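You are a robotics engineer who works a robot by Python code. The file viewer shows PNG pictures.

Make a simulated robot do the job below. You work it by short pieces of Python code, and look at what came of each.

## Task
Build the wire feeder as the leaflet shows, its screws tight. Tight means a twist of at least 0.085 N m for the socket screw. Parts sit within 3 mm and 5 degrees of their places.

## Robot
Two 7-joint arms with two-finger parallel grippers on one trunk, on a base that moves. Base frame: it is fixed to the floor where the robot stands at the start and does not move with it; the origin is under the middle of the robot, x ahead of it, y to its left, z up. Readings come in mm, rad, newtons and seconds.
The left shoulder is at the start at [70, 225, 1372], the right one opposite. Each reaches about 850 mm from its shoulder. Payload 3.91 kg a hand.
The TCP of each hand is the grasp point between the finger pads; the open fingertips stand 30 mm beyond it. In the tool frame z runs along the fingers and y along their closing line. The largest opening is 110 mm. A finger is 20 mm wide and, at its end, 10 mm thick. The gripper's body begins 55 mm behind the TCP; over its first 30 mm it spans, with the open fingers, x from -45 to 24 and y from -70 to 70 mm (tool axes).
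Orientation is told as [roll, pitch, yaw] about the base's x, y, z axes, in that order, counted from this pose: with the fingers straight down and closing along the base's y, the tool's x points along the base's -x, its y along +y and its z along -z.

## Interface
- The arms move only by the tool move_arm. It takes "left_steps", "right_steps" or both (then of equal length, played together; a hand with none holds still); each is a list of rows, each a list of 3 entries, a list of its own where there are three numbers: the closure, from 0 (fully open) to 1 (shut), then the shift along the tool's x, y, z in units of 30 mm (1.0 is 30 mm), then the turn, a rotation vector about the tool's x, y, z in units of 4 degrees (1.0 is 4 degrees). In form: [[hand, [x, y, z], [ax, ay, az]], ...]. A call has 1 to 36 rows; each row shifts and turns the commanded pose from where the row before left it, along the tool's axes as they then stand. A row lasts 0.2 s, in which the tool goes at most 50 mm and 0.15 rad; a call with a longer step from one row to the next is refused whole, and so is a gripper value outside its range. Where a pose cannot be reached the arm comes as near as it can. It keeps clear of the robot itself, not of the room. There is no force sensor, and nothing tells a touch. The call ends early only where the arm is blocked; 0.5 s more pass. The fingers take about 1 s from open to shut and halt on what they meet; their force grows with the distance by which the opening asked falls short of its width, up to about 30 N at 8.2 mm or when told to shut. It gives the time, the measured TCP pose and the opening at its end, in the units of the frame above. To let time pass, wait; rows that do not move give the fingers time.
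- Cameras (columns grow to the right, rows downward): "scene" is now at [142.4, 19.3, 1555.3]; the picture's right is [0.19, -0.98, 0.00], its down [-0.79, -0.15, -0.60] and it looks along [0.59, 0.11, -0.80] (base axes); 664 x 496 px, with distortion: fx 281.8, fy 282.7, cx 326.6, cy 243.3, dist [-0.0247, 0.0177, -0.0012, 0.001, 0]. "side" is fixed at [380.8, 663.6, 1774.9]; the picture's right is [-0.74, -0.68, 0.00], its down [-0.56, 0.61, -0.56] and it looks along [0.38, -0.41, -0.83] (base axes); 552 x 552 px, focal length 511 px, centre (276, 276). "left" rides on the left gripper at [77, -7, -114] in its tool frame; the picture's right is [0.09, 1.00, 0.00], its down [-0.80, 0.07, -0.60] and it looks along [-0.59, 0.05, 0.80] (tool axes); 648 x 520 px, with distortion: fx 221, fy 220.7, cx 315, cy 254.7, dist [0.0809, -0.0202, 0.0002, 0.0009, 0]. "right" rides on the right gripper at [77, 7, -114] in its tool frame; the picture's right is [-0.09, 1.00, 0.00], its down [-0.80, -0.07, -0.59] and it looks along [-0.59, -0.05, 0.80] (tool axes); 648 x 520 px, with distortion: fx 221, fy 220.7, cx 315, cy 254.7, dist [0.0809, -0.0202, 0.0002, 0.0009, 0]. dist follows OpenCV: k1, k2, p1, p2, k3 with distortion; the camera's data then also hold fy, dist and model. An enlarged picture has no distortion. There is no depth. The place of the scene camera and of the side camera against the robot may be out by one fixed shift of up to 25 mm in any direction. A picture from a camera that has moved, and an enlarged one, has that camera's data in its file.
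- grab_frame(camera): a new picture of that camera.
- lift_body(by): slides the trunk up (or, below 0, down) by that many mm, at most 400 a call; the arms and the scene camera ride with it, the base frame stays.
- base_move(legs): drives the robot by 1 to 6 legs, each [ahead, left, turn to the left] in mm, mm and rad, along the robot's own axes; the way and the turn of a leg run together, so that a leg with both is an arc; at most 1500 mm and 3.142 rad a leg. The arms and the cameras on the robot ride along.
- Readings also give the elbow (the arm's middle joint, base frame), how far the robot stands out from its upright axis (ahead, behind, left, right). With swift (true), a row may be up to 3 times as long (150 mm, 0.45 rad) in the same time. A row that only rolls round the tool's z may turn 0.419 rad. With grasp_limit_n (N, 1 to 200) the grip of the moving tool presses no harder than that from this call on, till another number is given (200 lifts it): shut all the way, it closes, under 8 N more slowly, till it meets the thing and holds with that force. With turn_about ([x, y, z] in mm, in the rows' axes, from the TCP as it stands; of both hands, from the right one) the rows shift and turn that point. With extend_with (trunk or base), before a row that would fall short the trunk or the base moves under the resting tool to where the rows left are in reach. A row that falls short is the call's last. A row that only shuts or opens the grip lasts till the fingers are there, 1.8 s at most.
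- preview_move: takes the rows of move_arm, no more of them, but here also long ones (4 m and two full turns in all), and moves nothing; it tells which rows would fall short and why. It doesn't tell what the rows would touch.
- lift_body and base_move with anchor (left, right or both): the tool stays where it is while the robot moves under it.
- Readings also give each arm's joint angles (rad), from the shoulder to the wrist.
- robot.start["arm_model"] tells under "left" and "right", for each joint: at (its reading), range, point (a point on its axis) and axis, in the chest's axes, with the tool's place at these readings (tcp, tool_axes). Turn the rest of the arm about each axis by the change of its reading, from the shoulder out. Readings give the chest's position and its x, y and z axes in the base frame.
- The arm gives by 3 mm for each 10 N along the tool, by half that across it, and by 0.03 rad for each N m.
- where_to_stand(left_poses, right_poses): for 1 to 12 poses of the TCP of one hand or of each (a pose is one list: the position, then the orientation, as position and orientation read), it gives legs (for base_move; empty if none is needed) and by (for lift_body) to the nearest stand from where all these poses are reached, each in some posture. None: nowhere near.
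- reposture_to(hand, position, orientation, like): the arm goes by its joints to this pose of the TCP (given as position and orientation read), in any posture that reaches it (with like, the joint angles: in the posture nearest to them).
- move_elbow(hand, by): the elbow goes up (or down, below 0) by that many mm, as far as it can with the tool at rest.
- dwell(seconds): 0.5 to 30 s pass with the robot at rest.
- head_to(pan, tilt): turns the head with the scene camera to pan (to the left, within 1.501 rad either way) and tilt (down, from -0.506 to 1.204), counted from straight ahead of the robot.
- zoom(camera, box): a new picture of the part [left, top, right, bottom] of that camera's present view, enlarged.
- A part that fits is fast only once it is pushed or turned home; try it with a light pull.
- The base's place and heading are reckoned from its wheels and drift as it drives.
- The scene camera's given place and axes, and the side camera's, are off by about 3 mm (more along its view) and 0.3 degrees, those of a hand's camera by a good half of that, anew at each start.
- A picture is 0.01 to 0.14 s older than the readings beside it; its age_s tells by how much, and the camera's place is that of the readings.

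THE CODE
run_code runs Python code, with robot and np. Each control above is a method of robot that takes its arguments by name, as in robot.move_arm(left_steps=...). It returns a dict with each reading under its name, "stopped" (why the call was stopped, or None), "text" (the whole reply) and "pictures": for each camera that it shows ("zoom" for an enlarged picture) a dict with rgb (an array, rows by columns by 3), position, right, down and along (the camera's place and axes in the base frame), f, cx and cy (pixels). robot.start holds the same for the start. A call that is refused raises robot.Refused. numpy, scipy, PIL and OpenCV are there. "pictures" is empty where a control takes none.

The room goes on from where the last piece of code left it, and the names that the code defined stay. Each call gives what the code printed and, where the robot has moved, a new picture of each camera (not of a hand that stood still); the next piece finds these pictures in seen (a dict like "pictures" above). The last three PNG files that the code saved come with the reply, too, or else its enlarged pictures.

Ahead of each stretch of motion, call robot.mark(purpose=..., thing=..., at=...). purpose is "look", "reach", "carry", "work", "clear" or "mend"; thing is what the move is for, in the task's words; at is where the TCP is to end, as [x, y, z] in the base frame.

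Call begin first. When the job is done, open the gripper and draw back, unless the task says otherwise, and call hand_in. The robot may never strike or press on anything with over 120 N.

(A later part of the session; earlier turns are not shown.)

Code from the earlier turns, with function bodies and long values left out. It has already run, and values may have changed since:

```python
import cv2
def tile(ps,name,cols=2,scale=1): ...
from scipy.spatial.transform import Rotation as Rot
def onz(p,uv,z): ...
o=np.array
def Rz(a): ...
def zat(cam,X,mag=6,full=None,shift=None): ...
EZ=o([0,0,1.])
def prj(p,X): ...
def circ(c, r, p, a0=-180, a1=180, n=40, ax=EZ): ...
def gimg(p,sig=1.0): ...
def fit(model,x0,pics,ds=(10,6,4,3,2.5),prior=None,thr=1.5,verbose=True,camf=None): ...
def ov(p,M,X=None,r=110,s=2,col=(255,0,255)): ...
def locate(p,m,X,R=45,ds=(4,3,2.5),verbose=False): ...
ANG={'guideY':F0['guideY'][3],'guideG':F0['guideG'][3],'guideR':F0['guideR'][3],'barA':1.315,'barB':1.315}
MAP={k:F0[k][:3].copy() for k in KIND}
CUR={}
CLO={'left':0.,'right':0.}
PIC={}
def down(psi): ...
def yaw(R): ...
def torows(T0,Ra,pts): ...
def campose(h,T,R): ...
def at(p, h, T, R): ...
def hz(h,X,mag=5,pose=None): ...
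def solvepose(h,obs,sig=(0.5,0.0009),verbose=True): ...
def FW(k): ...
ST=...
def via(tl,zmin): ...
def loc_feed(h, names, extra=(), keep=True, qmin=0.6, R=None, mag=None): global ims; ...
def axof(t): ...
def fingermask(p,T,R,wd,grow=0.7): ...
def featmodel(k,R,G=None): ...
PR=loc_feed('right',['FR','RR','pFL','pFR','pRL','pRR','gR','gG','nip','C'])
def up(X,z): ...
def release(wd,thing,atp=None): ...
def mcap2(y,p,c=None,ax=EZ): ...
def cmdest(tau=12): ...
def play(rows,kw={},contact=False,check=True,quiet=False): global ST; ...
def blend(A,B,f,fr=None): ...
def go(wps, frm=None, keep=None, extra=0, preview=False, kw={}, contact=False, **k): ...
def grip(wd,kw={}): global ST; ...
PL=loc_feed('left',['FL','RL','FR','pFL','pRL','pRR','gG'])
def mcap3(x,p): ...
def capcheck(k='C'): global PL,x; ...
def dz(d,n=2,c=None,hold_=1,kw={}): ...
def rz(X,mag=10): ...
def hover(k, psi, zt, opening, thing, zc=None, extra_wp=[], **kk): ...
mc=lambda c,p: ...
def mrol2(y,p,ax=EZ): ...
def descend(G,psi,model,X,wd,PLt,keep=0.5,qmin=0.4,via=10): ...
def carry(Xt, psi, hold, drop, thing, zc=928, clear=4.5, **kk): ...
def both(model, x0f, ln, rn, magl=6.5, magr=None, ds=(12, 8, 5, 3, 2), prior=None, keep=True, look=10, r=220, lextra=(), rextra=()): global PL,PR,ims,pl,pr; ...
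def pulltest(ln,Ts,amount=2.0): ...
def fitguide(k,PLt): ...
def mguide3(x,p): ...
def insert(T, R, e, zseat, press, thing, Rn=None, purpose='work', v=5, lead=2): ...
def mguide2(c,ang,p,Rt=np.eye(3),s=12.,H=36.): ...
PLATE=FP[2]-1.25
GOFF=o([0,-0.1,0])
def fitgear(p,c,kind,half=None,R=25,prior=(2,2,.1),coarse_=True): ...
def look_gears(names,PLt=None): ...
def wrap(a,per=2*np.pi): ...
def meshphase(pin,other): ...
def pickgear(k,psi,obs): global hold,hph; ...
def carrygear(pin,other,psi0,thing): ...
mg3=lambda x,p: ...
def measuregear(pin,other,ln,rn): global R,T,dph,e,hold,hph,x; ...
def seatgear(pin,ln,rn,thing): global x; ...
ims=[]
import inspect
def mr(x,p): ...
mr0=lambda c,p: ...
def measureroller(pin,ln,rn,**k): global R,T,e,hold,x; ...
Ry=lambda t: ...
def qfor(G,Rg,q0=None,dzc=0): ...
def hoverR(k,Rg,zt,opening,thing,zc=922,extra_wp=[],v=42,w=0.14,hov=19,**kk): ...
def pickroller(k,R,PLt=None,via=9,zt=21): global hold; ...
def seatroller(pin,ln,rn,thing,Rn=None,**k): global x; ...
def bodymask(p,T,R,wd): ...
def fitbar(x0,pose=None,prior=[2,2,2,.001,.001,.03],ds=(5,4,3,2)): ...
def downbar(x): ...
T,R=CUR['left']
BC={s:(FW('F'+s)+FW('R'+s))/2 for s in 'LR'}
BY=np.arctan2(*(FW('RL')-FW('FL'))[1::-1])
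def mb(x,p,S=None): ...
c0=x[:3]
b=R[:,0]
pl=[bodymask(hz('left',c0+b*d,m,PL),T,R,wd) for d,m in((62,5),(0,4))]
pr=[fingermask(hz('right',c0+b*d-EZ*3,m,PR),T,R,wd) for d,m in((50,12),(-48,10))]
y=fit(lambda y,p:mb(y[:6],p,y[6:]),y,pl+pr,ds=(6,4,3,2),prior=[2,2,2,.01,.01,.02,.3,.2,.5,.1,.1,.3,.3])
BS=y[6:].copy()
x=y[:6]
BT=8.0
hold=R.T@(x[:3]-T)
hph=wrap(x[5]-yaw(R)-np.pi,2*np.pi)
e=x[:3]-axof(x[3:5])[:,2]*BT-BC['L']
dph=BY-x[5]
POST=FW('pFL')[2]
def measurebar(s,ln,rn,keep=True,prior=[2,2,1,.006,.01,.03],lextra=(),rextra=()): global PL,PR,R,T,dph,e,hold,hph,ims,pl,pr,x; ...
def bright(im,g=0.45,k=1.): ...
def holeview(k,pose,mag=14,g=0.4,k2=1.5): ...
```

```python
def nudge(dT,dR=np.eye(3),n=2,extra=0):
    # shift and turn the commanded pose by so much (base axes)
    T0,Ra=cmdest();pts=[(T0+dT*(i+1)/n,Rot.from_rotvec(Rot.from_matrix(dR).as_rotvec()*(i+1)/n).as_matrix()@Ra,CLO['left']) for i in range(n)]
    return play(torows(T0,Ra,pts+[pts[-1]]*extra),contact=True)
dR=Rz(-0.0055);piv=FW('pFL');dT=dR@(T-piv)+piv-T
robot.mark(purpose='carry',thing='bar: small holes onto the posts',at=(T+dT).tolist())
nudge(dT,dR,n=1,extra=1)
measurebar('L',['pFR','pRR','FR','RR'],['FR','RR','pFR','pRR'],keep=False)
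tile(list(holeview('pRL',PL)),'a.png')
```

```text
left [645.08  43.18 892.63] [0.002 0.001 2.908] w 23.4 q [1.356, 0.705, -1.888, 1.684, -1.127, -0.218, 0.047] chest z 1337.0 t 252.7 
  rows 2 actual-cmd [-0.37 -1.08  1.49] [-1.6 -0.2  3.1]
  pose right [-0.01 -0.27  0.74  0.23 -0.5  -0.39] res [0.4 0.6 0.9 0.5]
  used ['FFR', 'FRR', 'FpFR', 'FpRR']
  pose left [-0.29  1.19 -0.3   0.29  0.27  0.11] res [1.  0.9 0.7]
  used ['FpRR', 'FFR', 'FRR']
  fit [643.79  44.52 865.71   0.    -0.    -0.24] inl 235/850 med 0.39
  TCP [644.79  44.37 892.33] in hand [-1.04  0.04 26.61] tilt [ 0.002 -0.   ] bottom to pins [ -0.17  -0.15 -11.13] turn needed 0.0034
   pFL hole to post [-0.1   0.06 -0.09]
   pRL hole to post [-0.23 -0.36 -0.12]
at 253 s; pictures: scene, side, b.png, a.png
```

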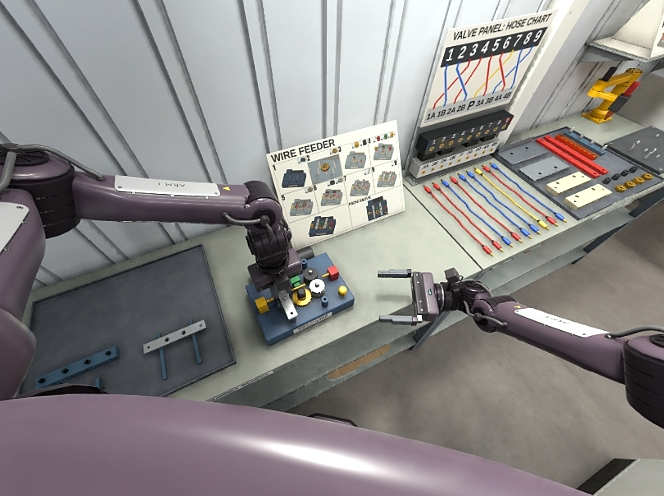

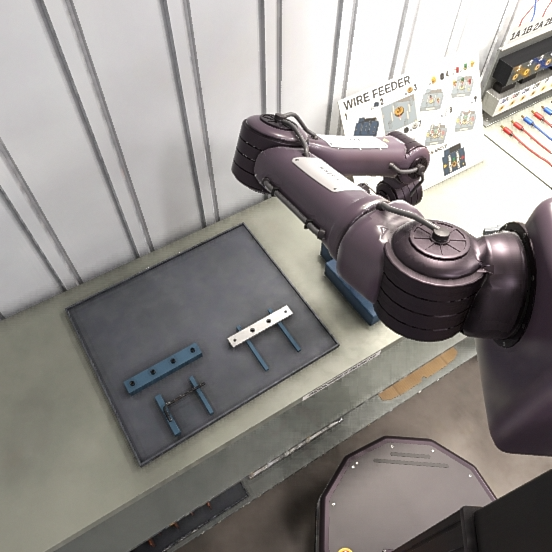

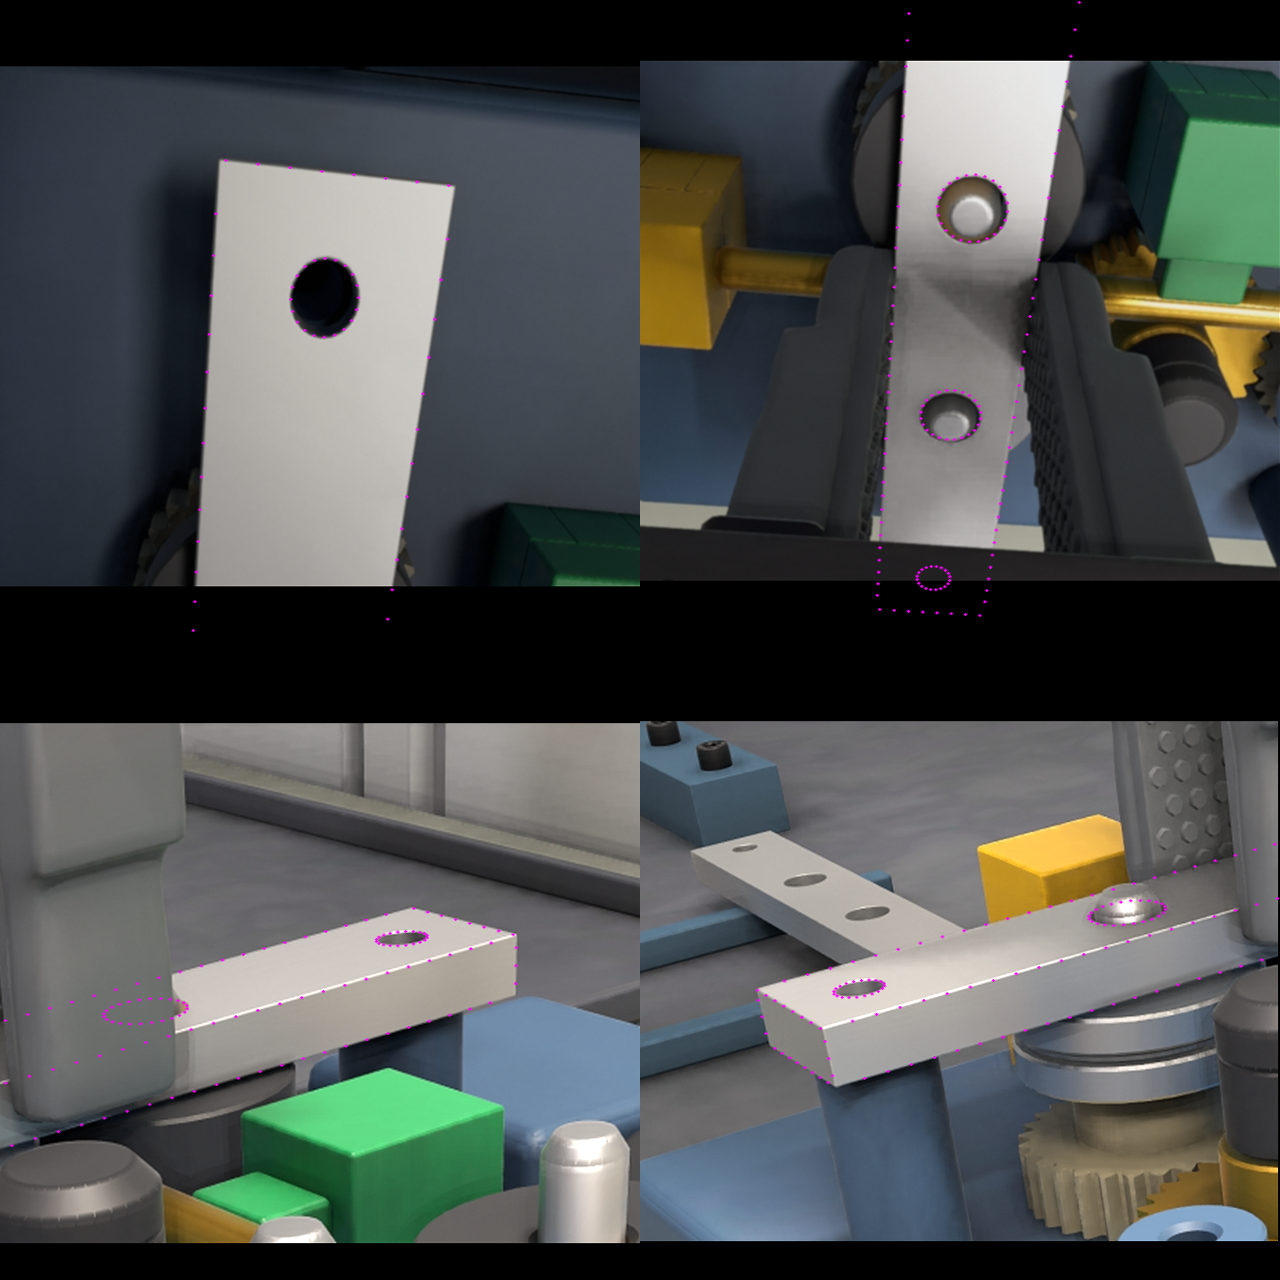

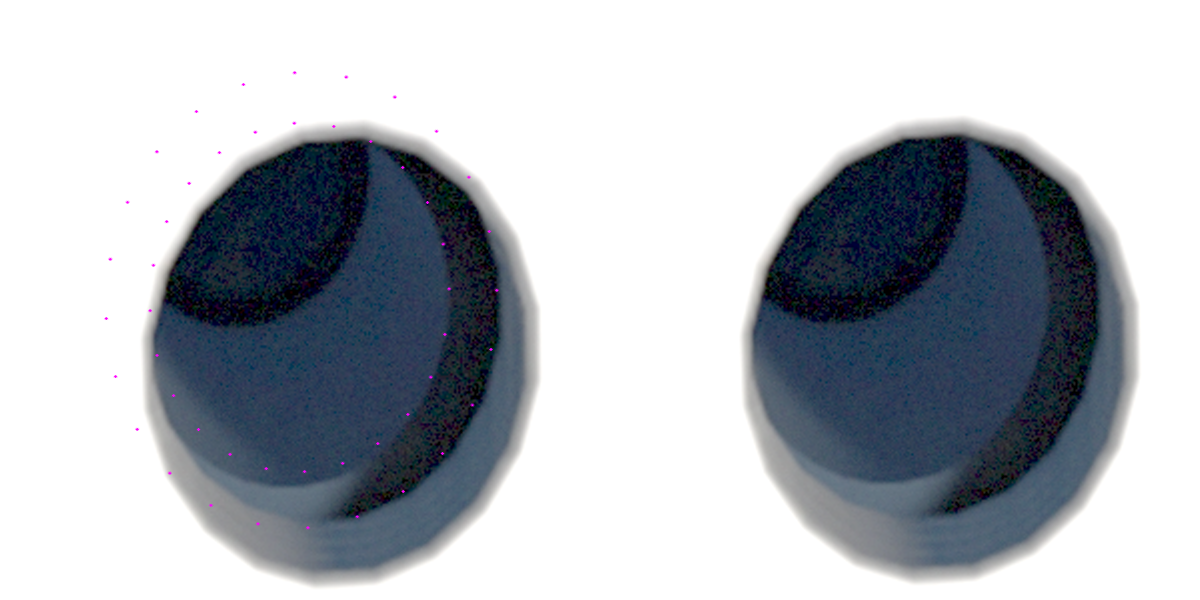

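```python
BAR={'L':x.copy()}
release(30,'bar on the left pins')
PL=loc_feed('left',['pFR','pRR','FR','RR'],keep=False);T,R=PL
pl=[bodymask(hz('left',x[:3]+R[:,0]*d,m,PL),T,R,ST['left_width']) for d,m in((62,5),(0,4))]
x=fit(mb,BAR['L'],pl,ds=(8,5,3,2),prior=[1,1,.01,.0001,.0001,.02]);BAR['L']=x.copy();print('after letting go',[(x[:3]+Rz(x[5])@o([d,0,-BT])-FW(k)).round(2) for k,d in(('pFL',-64),('pRL',64))])
Rg=down(ANG['barA']-np.pi)
hoverR('barA',Rg,24,36,'second bar',hov=17,zc=925)
T,R=CUR['left'];c=MAP['barA'];p=bodymask(hz('left',c+R[:,0]*22,1.9),T,R,ST['left_width'])
X=locate(p,lambda c,p:mb(np.r_[c,0,0,ANG['barA']],p),c,14)
x=fitbar(np.r_[X,0,0,ANG['barA']],prior=[3,3,3,.001,.001,.05])
```

```text
left [645.31  43.18 892.4 ] [0.001 0.    2.908] w 30.2 q [1.354, 0.703, -1.888, 1.682, -1.127, -0.216, 0.045] chest z 1337.0 t 254.1 
  pose left [-0.32  1.12 -0.25  0.25  0.25  0.05] res [0.8 0.9 0.8]
  used ['FpRR', 'FFR', 'FRR']
  fit [643.6   44.5  865.72   0.    -0.    -0.24] inl 117/368 med 0.42
after letting go [array([-0.3 , -0.01, -0.1 ]), array([-0.42, -0.36, -0.1 ])]
left [749.15 310.27 841.08] [ 0.     0.001 -1.824] w 35.3 q [1.091, 1.461, -1.913, 1.81, -0.771, -0.227, 0.906] chest z 1338.5 t 258.8 
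  rows 19 actual-cmd [-0.45  0.96 -0.9 ] [ 1.2 -0.7  2.6]
  miss [-0.52  1.09 -1.02]
  fit [748.71 309.22 801.85   0.    -0.     1.32] inl 118/184 med 0.29
  in hand [-1.18 -0.18 39.22] yaw to hand 0.0013
at 259 s; pictures: scene, left, side, a.png
```

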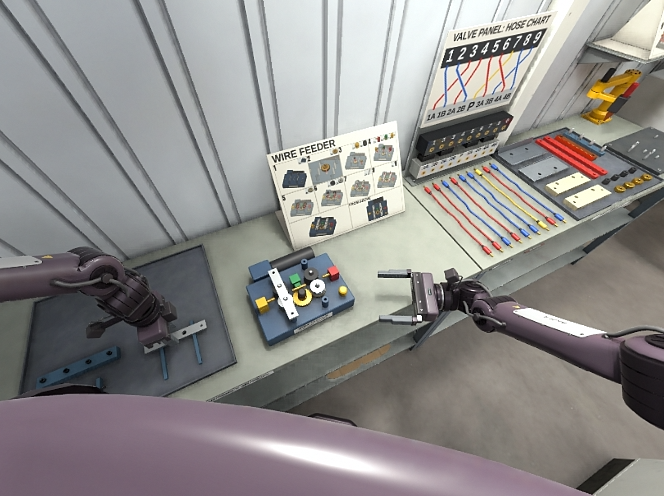

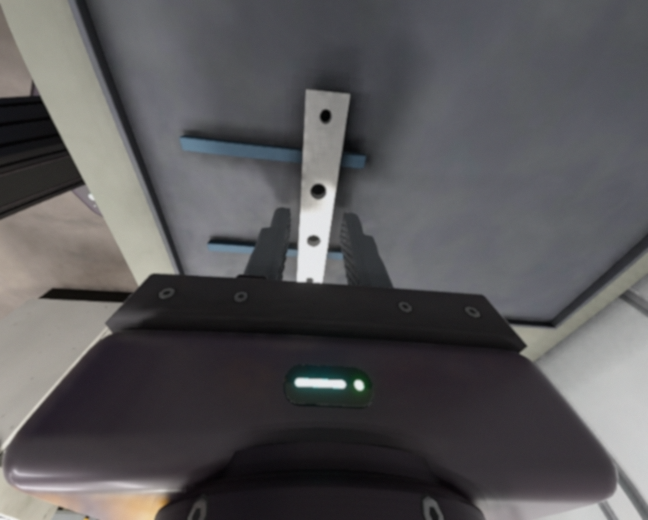

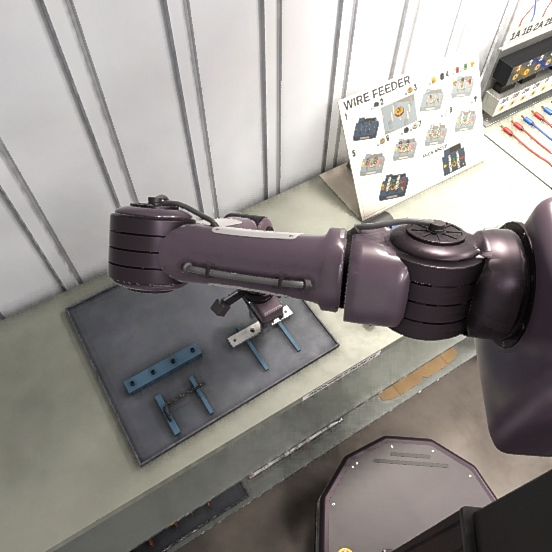

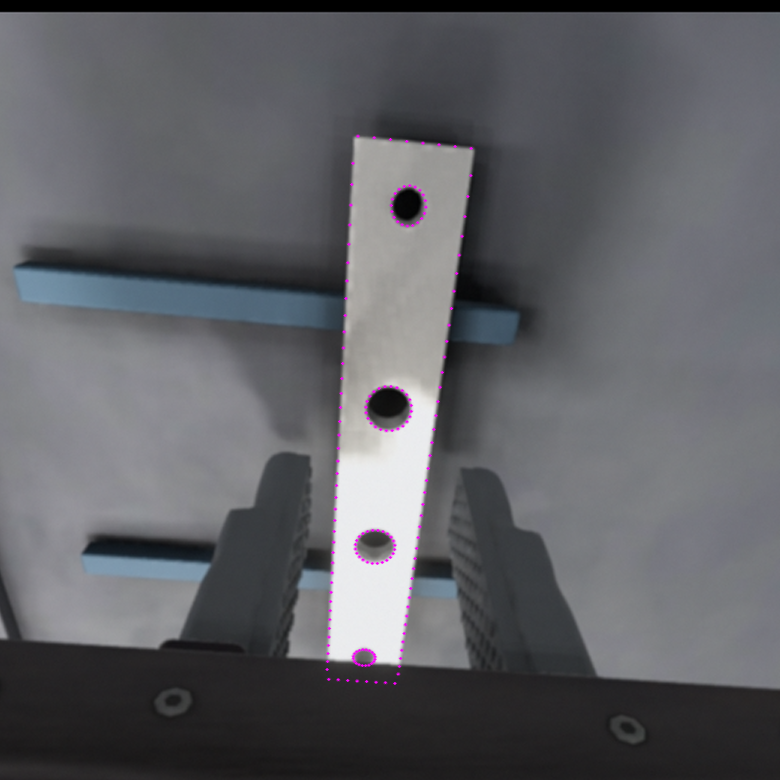

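```python
def downbar(x,zt=23.5):
    Rg=down(x[5]-np.pi);G=x[:3]-Rg@(o(GOFF)+[0,0,zt])
    go([(G+EZ*8,Rg,None),(G,None,None)],frm=CUR['left'],keep=0.6,v=9,acc=5,vend=3,rad=5)
    x=fitbar(x);T,R=CUR['left'];return x,R.T@(x[:3]-T)
x,hold=downbar(x)
assert 22<hold[2]<25.3 and np.abs(hold[:2]).max()<2.5
grip(15);x=fitbar(x)
T,R=CUR['left'];hold=R.T@(x[:3]-T)+[-0.2,0.1,1.0];hph=wrap(x[5]-yaw(R)-np.pi,2*np.pi)
carry(BC['R'],BY-np.pi-hph,hold,BT,'second bar to the right pins',zc=932,v=36,w=0.13,clear=4)
def fitcam(h,items,ds=(8,5,3,2),sig=(0.6,0.001),pose=None,mask=None,show='c.png'):
    # items: (model(p), centre, magnification); the camera's pose from the edges of known things
    T0,Ra=pose or CUR[h];pics=[]
    for m,X,mag in items:
        p=hz(h,X,mag,(T0,Ra));p['M']=m
        if mask:p=mask(p)
        gimg(p,1.0);pics.append(p)
    P=lambda x:(T0+x[:3],Rot.from_rotvec(x[3:]*1e-3).as_matrix()@Ra)
    def camf(x,i,p):
        q=dict(p);q.update(campose(h,*P(x)));q.pop('_R',None);return q
    x=fit(lambda x,p:p['M'](p),np.zeros(6),pics,ds=ds,prior=[sig[0]*.25]*3+[sig[1]*250]*3,camf=camf)
    if show:tile([ov(camf(x,0,p),p['M'](p),X=it[1],r=300,s=0.8) for p,it in zip(pics,items)],show,3)
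    return P(x)
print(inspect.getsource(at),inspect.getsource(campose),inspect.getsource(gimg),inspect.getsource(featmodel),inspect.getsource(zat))
```

```text
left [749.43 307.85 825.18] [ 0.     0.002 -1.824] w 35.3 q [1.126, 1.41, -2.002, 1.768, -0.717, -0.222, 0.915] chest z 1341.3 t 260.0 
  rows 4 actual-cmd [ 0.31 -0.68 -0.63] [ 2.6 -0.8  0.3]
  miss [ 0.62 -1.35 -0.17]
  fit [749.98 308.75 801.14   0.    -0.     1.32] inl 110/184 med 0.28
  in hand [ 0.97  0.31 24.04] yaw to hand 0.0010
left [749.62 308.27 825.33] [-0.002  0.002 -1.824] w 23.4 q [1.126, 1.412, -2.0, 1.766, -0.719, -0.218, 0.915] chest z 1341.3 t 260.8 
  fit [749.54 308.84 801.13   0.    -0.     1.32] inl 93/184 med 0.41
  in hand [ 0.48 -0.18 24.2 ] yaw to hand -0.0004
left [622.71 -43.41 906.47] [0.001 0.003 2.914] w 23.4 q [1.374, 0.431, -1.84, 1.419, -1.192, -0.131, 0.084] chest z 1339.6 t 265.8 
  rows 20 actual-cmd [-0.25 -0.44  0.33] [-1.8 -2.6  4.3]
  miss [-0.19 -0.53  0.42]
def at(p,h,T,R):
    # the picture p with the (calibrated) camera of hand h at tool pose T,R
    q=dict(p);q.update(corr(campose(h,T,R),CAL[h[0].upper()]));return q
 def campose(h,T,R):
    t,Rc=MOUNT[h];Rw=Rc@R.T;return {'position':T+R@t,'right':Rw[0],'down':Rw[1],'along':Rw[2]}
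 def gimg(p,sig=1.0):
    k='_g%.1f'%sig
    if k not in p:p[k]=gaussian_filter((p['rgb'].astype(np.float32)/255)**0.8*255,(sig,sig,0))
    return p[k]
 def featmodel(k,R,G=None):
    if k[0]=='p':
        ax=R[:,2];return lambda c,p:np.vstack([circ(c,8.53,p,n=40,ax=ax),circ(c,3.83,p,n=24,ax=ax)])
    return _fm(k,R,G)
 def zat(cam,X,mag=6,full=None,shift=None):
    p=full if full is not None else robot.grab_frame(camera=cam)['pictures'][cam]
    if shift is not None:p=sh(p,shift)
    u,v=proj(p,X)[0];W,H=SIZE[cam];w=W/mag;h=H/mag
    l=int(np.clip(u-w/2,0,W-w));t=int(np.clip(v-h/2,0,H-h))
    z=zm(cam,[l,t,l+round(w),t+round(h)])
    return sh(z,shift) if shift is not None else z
at 266 s; pictures: scene, left, side, a.png
```

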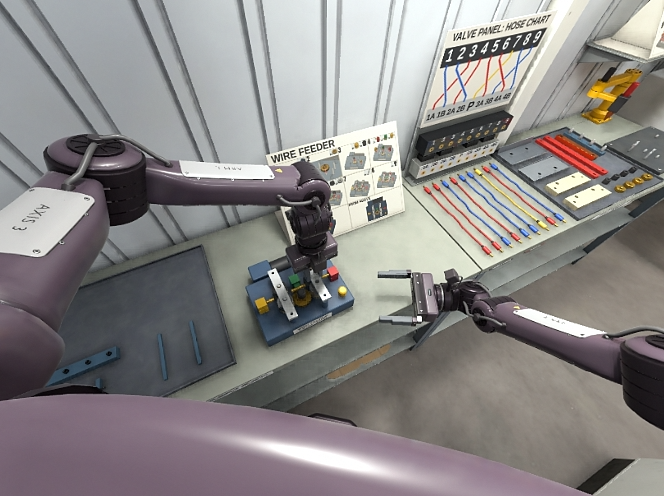

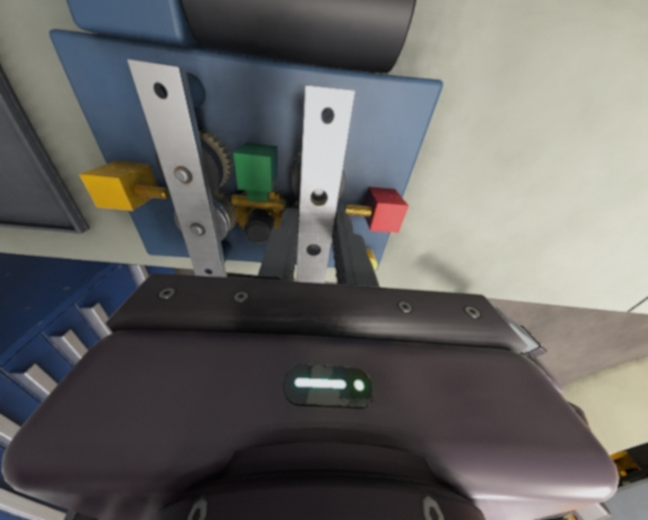

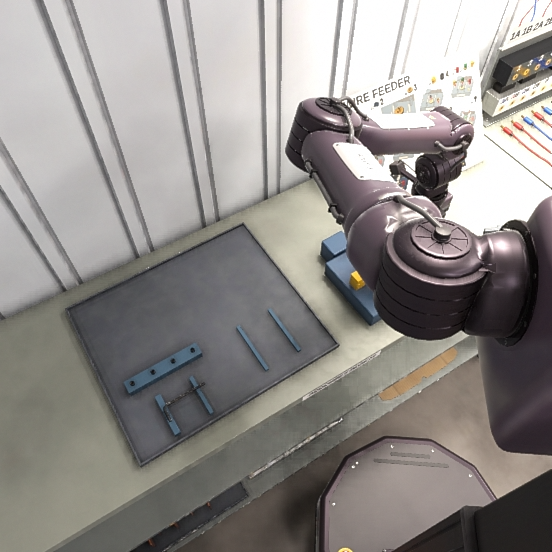

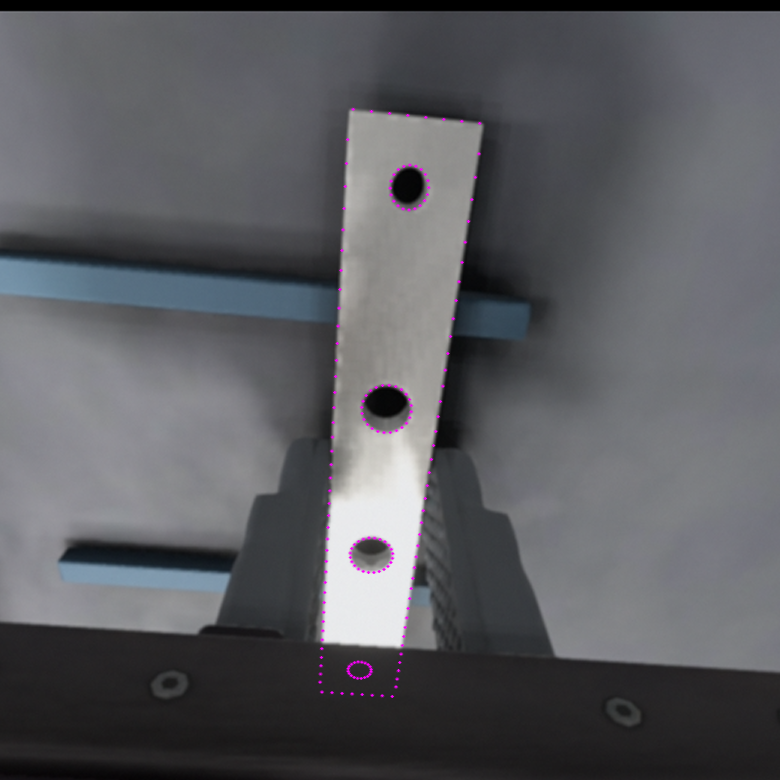

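```python
def fitcam(h,items,ds=(8,5,3,2),sig=(0.6,0.001),pose=None,mask=None,show='c.png'):
    T0,Ra=pose or CUR[h];pics=[]
    for m,X,mag in items:
        p=hz(h,X,mag,(T0,Ra));p['M']=m
        if mask:p=mask(p)
        gimg(p,1.0);pics.append(p)
    P=lambda x:(T0+x[:3],Rot.from_rotvec(x[3:]*1e-3).as_matrix()@Ra)
    def camf(x,i,p):
        q=at(p,h,*P(x));q.pop('_R',None);return q
    x=fit(lambda x,p:p['M'](p),np.zeros(6),pics,ds=ds,prior=[sig[0]*.25]*3+[sig[1]*250]*3,camf=camf)
    if show:tile([ov(camf(x,0,p),p['M'](p),X=it[1],r=300,s=0.8) for p,it in zip(pics,items)],show,3)
    return P(x)
bmask=lambda p:bodymask(p,*CUR['left'],ST['left_width'])
def baritems(s,dd=((55,4),(-25,3.5))):
    xb=BAR[s];b=Rz(xb[5])[:,0];return [((lambda p,xb=xb:mb(xb,p)),xb[:3]+b*d,m) for d,m in dd]
def fitheldbar(s,prior=[2,2,1,.006,.01,.03]):
    global pl,pr,x,e,T,R,hold,hph,dph
    T,R=PL;wd=ST['left_width']
    c0=T+R@hold;x0=np.r_[c0,0,0,wrap(yaw(R)+np.pi+hph,2*np.pi)];b=R[:,0]
    pl=[bodymask(hz('left',c0+b*d,m,PL),T,R,wd) for d,m in((62,5),(0,4))]
    pr=[fingermask(hz('right',c0+b*d-EZ*3,np.linalg.norm(c0+b*d-PIC['right']['position'])/36,PR),T,R,wd) for d in(50,-48)]
    x=fit(mb,x0,pl+pr,ds=(12,8,5,3,2),prior=prior)
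    tile([ov(p,mb(x,p),X=c0+b*d,r=320,s=1) for p,d in zip(pl+pr,(62,0,50,-48))],'b.png')
    hold=R.T@(x[:3]-T);hph=wrap(x[5]-yaw(R)-np.pi,2*np.pi);e=x[:3]-axof(x[3:5])[:,2]*BT-BC[s];dph=BY-x[5]
    print('  TCP',T.round(2),'in hand',hold.round(2),'tilt',x[3:5].round(4),'bottom to pins',e.round(2),'turn needed %.4f'%dph)
    A=axof(x[3:5])@Rz(x[5])
    for k,d in(('pF'+s,-64),('pR'+s,64)):print('  ',k,'hole to post',(x[:3]+A@o([d,0,-BT])-FW(k)).round(2))
BAR['L'][:2]+=[0.15,0]
ims=[];PR=loc_feed('right',['pFR','pRR','FR','RR','FL'],keep=False)
PLa=loc_feed('left',['FL','RL'],keep=False)
PL=fitcam('left',baritems('L'),mask=bmask);print(PL[0]-PLa[0])
fitheldbar('R')
```

```text
pose right [ 0.3   0.13 -0.33 -0.27  0.35 -0.61] res [ 0.6  1.2  5.4 10.6  1.8]
  used ['FpFR', 'FpRR', 'FFR', 'FRR', 'FFL']
  pose left [-0.01  0.59  0.6   0.26  0.03 -0.  ] res [0.7 0.4]
  used ['FFL', 'FRL']
  fit [-0.03  0.48  0.12  0.05 -0.04  0.12] inl 193/460 med 0.30
[-0.018 -0.117 -0.475]
  fit [623.05 -42.97 882.11  -0.    -0.    -0.23] inl 224/850 med 0.40
  TCP [622.68 -42.93 906.59] in hand [ 0.29 -0.08 24.48] tilt [-0.001 -0.001] bottom to pins [-0.13 -0.11  5.26] turn needed -0.0041
   pFR hole to post [-0.18 -0.36 16.19]
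   pRR hole to post [-0.09  0.15 16.38]
at 266 s; pictures: c.png, b.png
```

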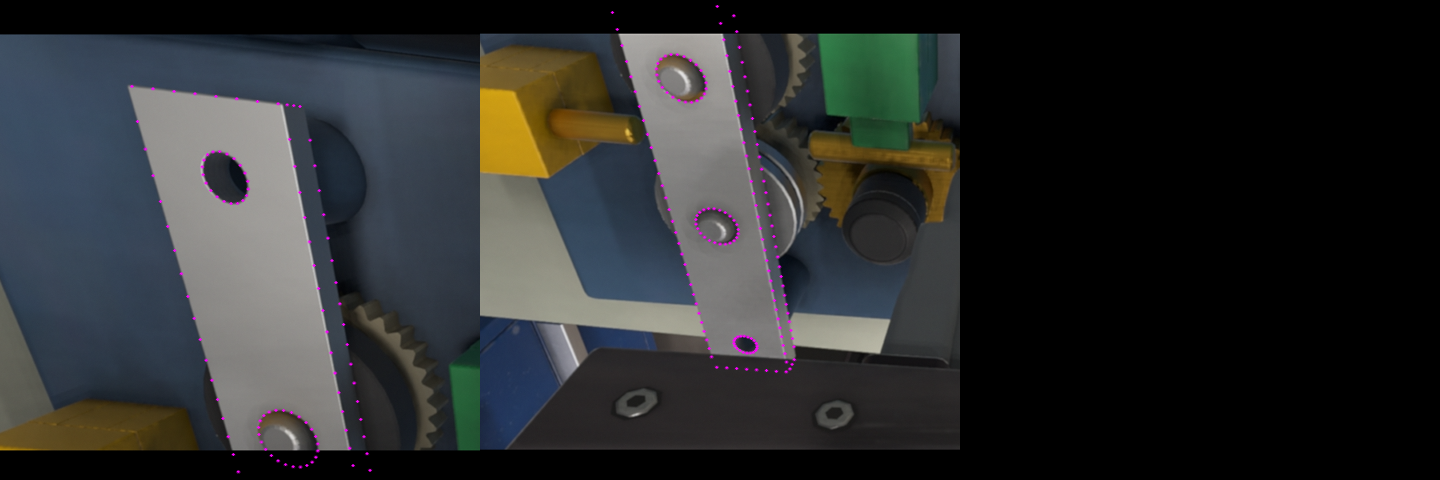

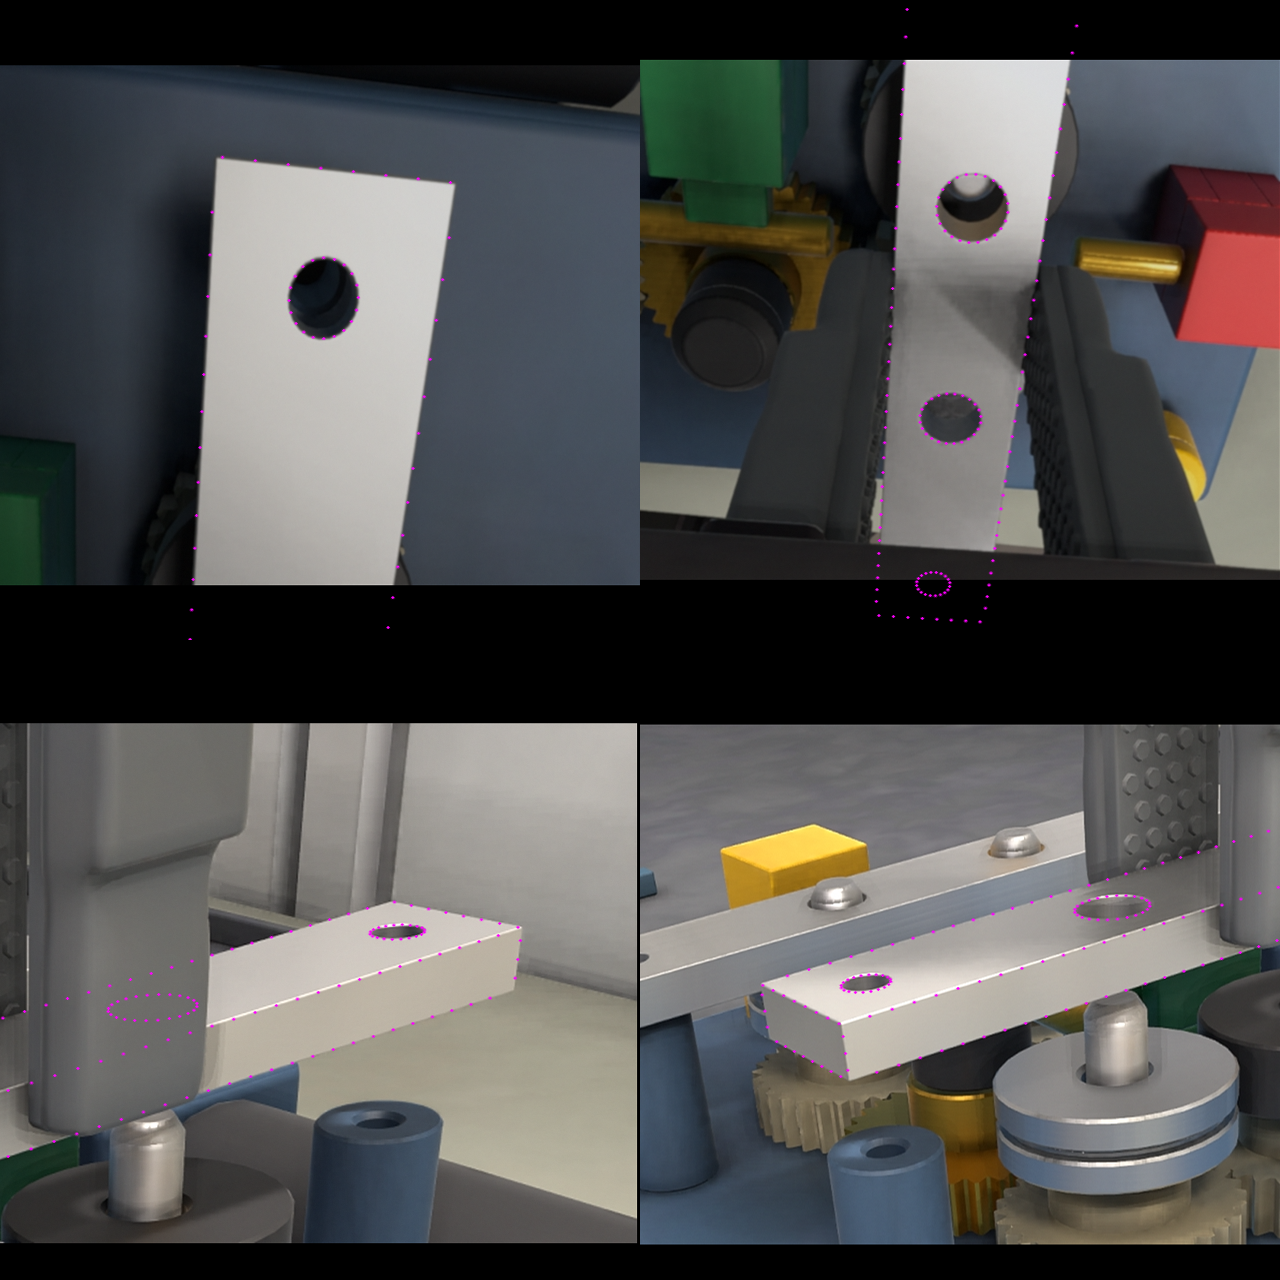

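```python
ims=[];PR=loc_feed('right',['pFR','pRR'],keep=False)
fitheldbar('R')
p=hz('right',up(FW('C'),835),2.2,PR);tile([p],'a.png',1,scale=2);pRef=p
```

```text
pose right [ 0.19 -0.19 -0.31 -0.06  0.43 -0.2 ] res [0.4 0.6]
  used ['FpFR', 'FpRR']
  fit [623.05 -42.98 882.03  -0.    -0.    -0.23] inl 225/850 med 0.42
  TCP [622.68 -42.93 906.59] in hand [ 0.29 -0.06 24.56] tilt [-0.    -0.002] bottom to pins [-0.13 -0.11  5.19] turn needed -0.0040
   pFR hole to post [-0.17 -0.37 16.09]
   pRR hole to post [-0.09  0.14 16.33]
at 266 s; pictures: b.png, a.png
```

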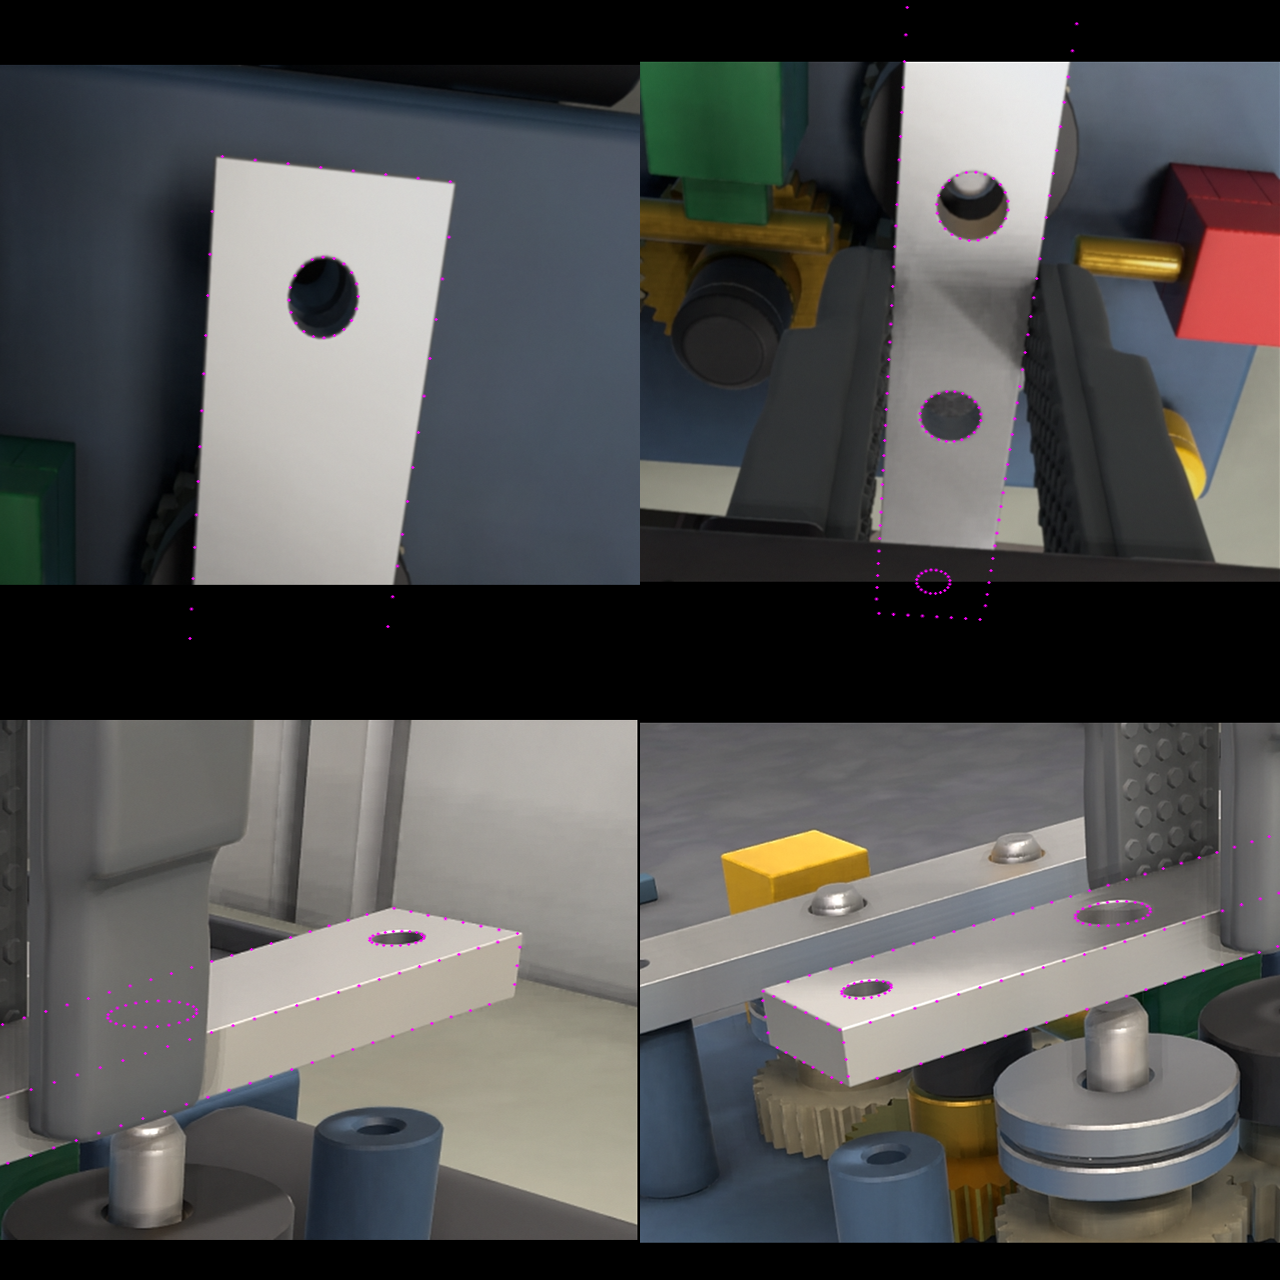

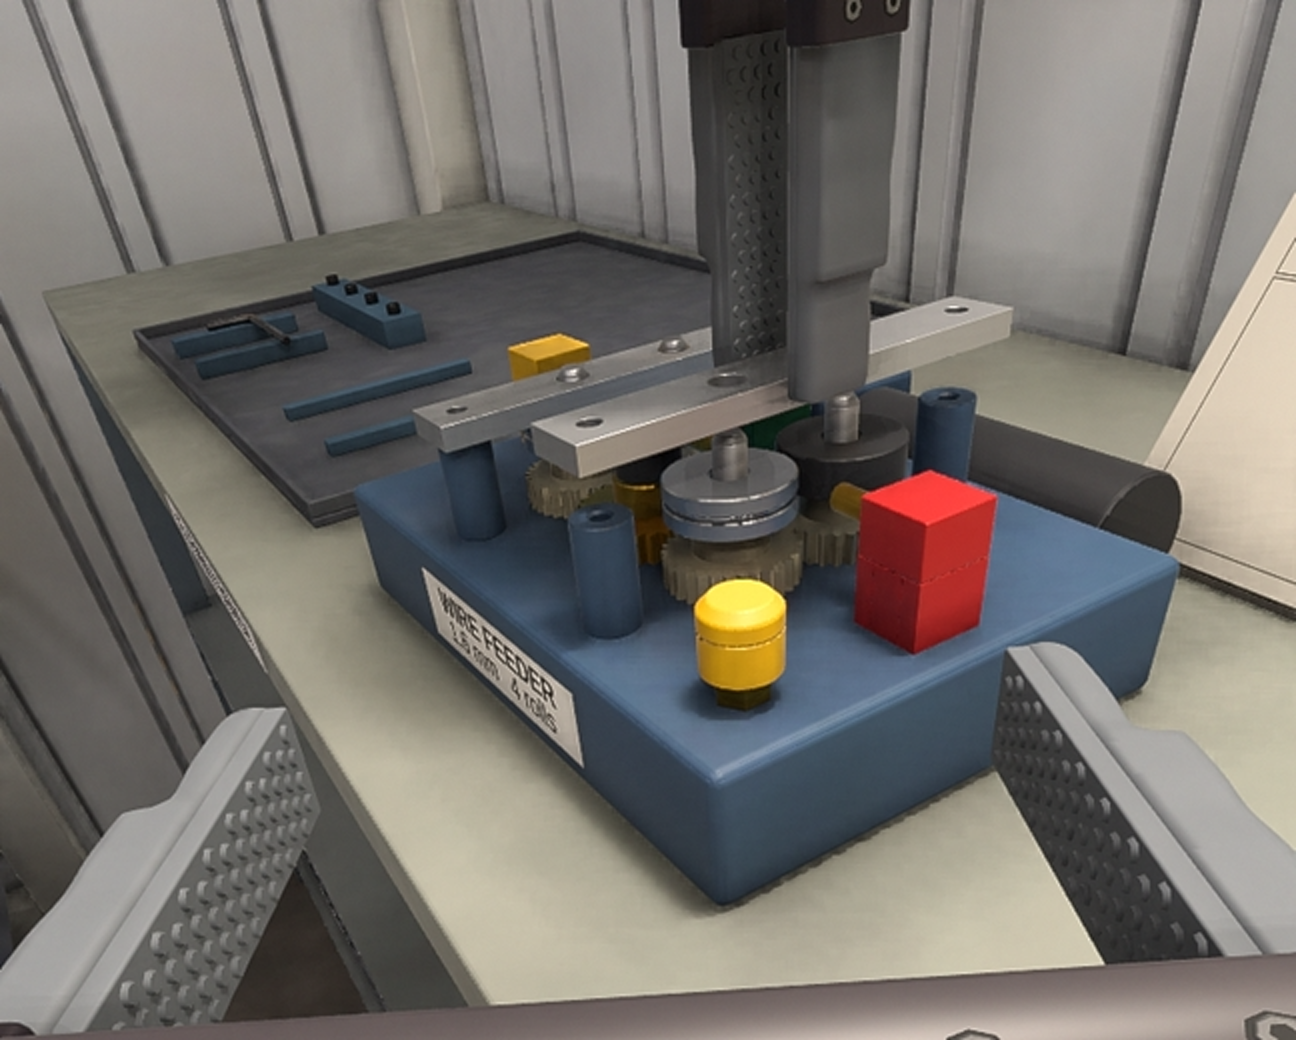

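```python
LM=[]
for (u,v),z in [((917,651),0),((928,526),36),((742,688),8),((423,568),-8),((572,694),-8),((1176,562),0),((357,492),0),((509,347),36),((610,636),0)]:
    X=onz(pRef,o([[u/2,v/2]]),PLATE+z)[0];p=hz('right',X,9,PR);uv=prj(p,X)[0];g=cv2.cvtColor(p['rgb'],cv2.COLOR_RGB2GRAY).astype(np.float32)
    LM.append((X,cv2.getRectSubPix(p['rgb'].astype(np.float32),(101,101),tuple(map(float,uv)))))
def loc_right(verbose=True):
    obs=[]
    for X,tp in LM:
        p=hz('right',X,9);uv=prj(p,X)[0];im=cv2.getRectSubPix(p['rgb'].astype(np.float32),(201,201),tuple(map(float,uv)))
        f=lambda a:cv2.GaussianBlur(a,(0,0),1.5)-cv2.GaussianBlur(a,(0,0),6)
        S=cv2.matchTemplate(f(im),f(tp)[10:-10,10:-10],cv2.TM_CCOEFF_NORMED);j,i=np.unravel_index(S.argmax(),S.shape)
        if S.max()<0.8 or min(i,j)<1 or max(i,j)>len(S)-2:continue
        par=lambda a,b,c:0.5*(a-c)/(a-2*b+c)
        obs.append((p,X,uv+[i-60+par(*S[j,i-1:i+2]),j-60+par(*S[j-1:j+2,i])]))
    return solvepose('right',obs,verbose=verbose)
P2=loc_right();print(P2[0]-PR[0])
insert(T,R,e,POST+BT+hold[2],0.6,'second bar down the right pins',Rn=Rz(dph)@R,purpose='carry',lead=2,v=6)
PR=loc_right();PL=fitcam('left',baritems('L'),mask=bmask,show=None)
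fitheldbar('R');tile(list(holeview('pRR',PL)),'a.png')
```

```text
pose right [ 0.2  -0.26 -0.29 -0.03  0.39 -0.04] res [0.1 0.2 0.4 0.1 0.4 0.3 0.4 0.2 0.5]
[ 0.009 -0.077  0.02 ]
left [623.42 -42.52 891.09] [0.003 0.001 2.906] w 23.4 q [1.353, 0.412, -1.871, 1.381, -1.148, -0.131, 0.061] chest z 1341.4 t 267.0 
  rows 5 actual-cmd [0.46 0.24 1.6 ] [-2.8  0.6 -1. ]
  miss [0.61 0.3  1.31]
  pose right [ 0.15 -0.3  -0.26  0.14  0.21 -0.6 ] res [0.  0.2 0.5 0.  0.2 0.3 0.2 0.3 0.9]
  fit [-0.88 -0.09 -0.46 -0.11 -0.02  0.31] inl 178/460 med 0.35
  fit [622.74 -42.69 865.6    0.    -0.    -0.24] inl 249/850 med 0.32
  TCP [622.54 -42.61 890.63] in hand [ 0.18 -0.06 25.04] tilt [ 0.002 -0.001] bottom to pins [ -0.44   0.19 -11.25] turn needed 0.0040
   pFR hole to post [-0.37  0.44 -0.26]
   pRR hole to post [-0.52 -0.06 -0.19]
at 267 s; pictures: scene, left, side, b.png, a.png
```

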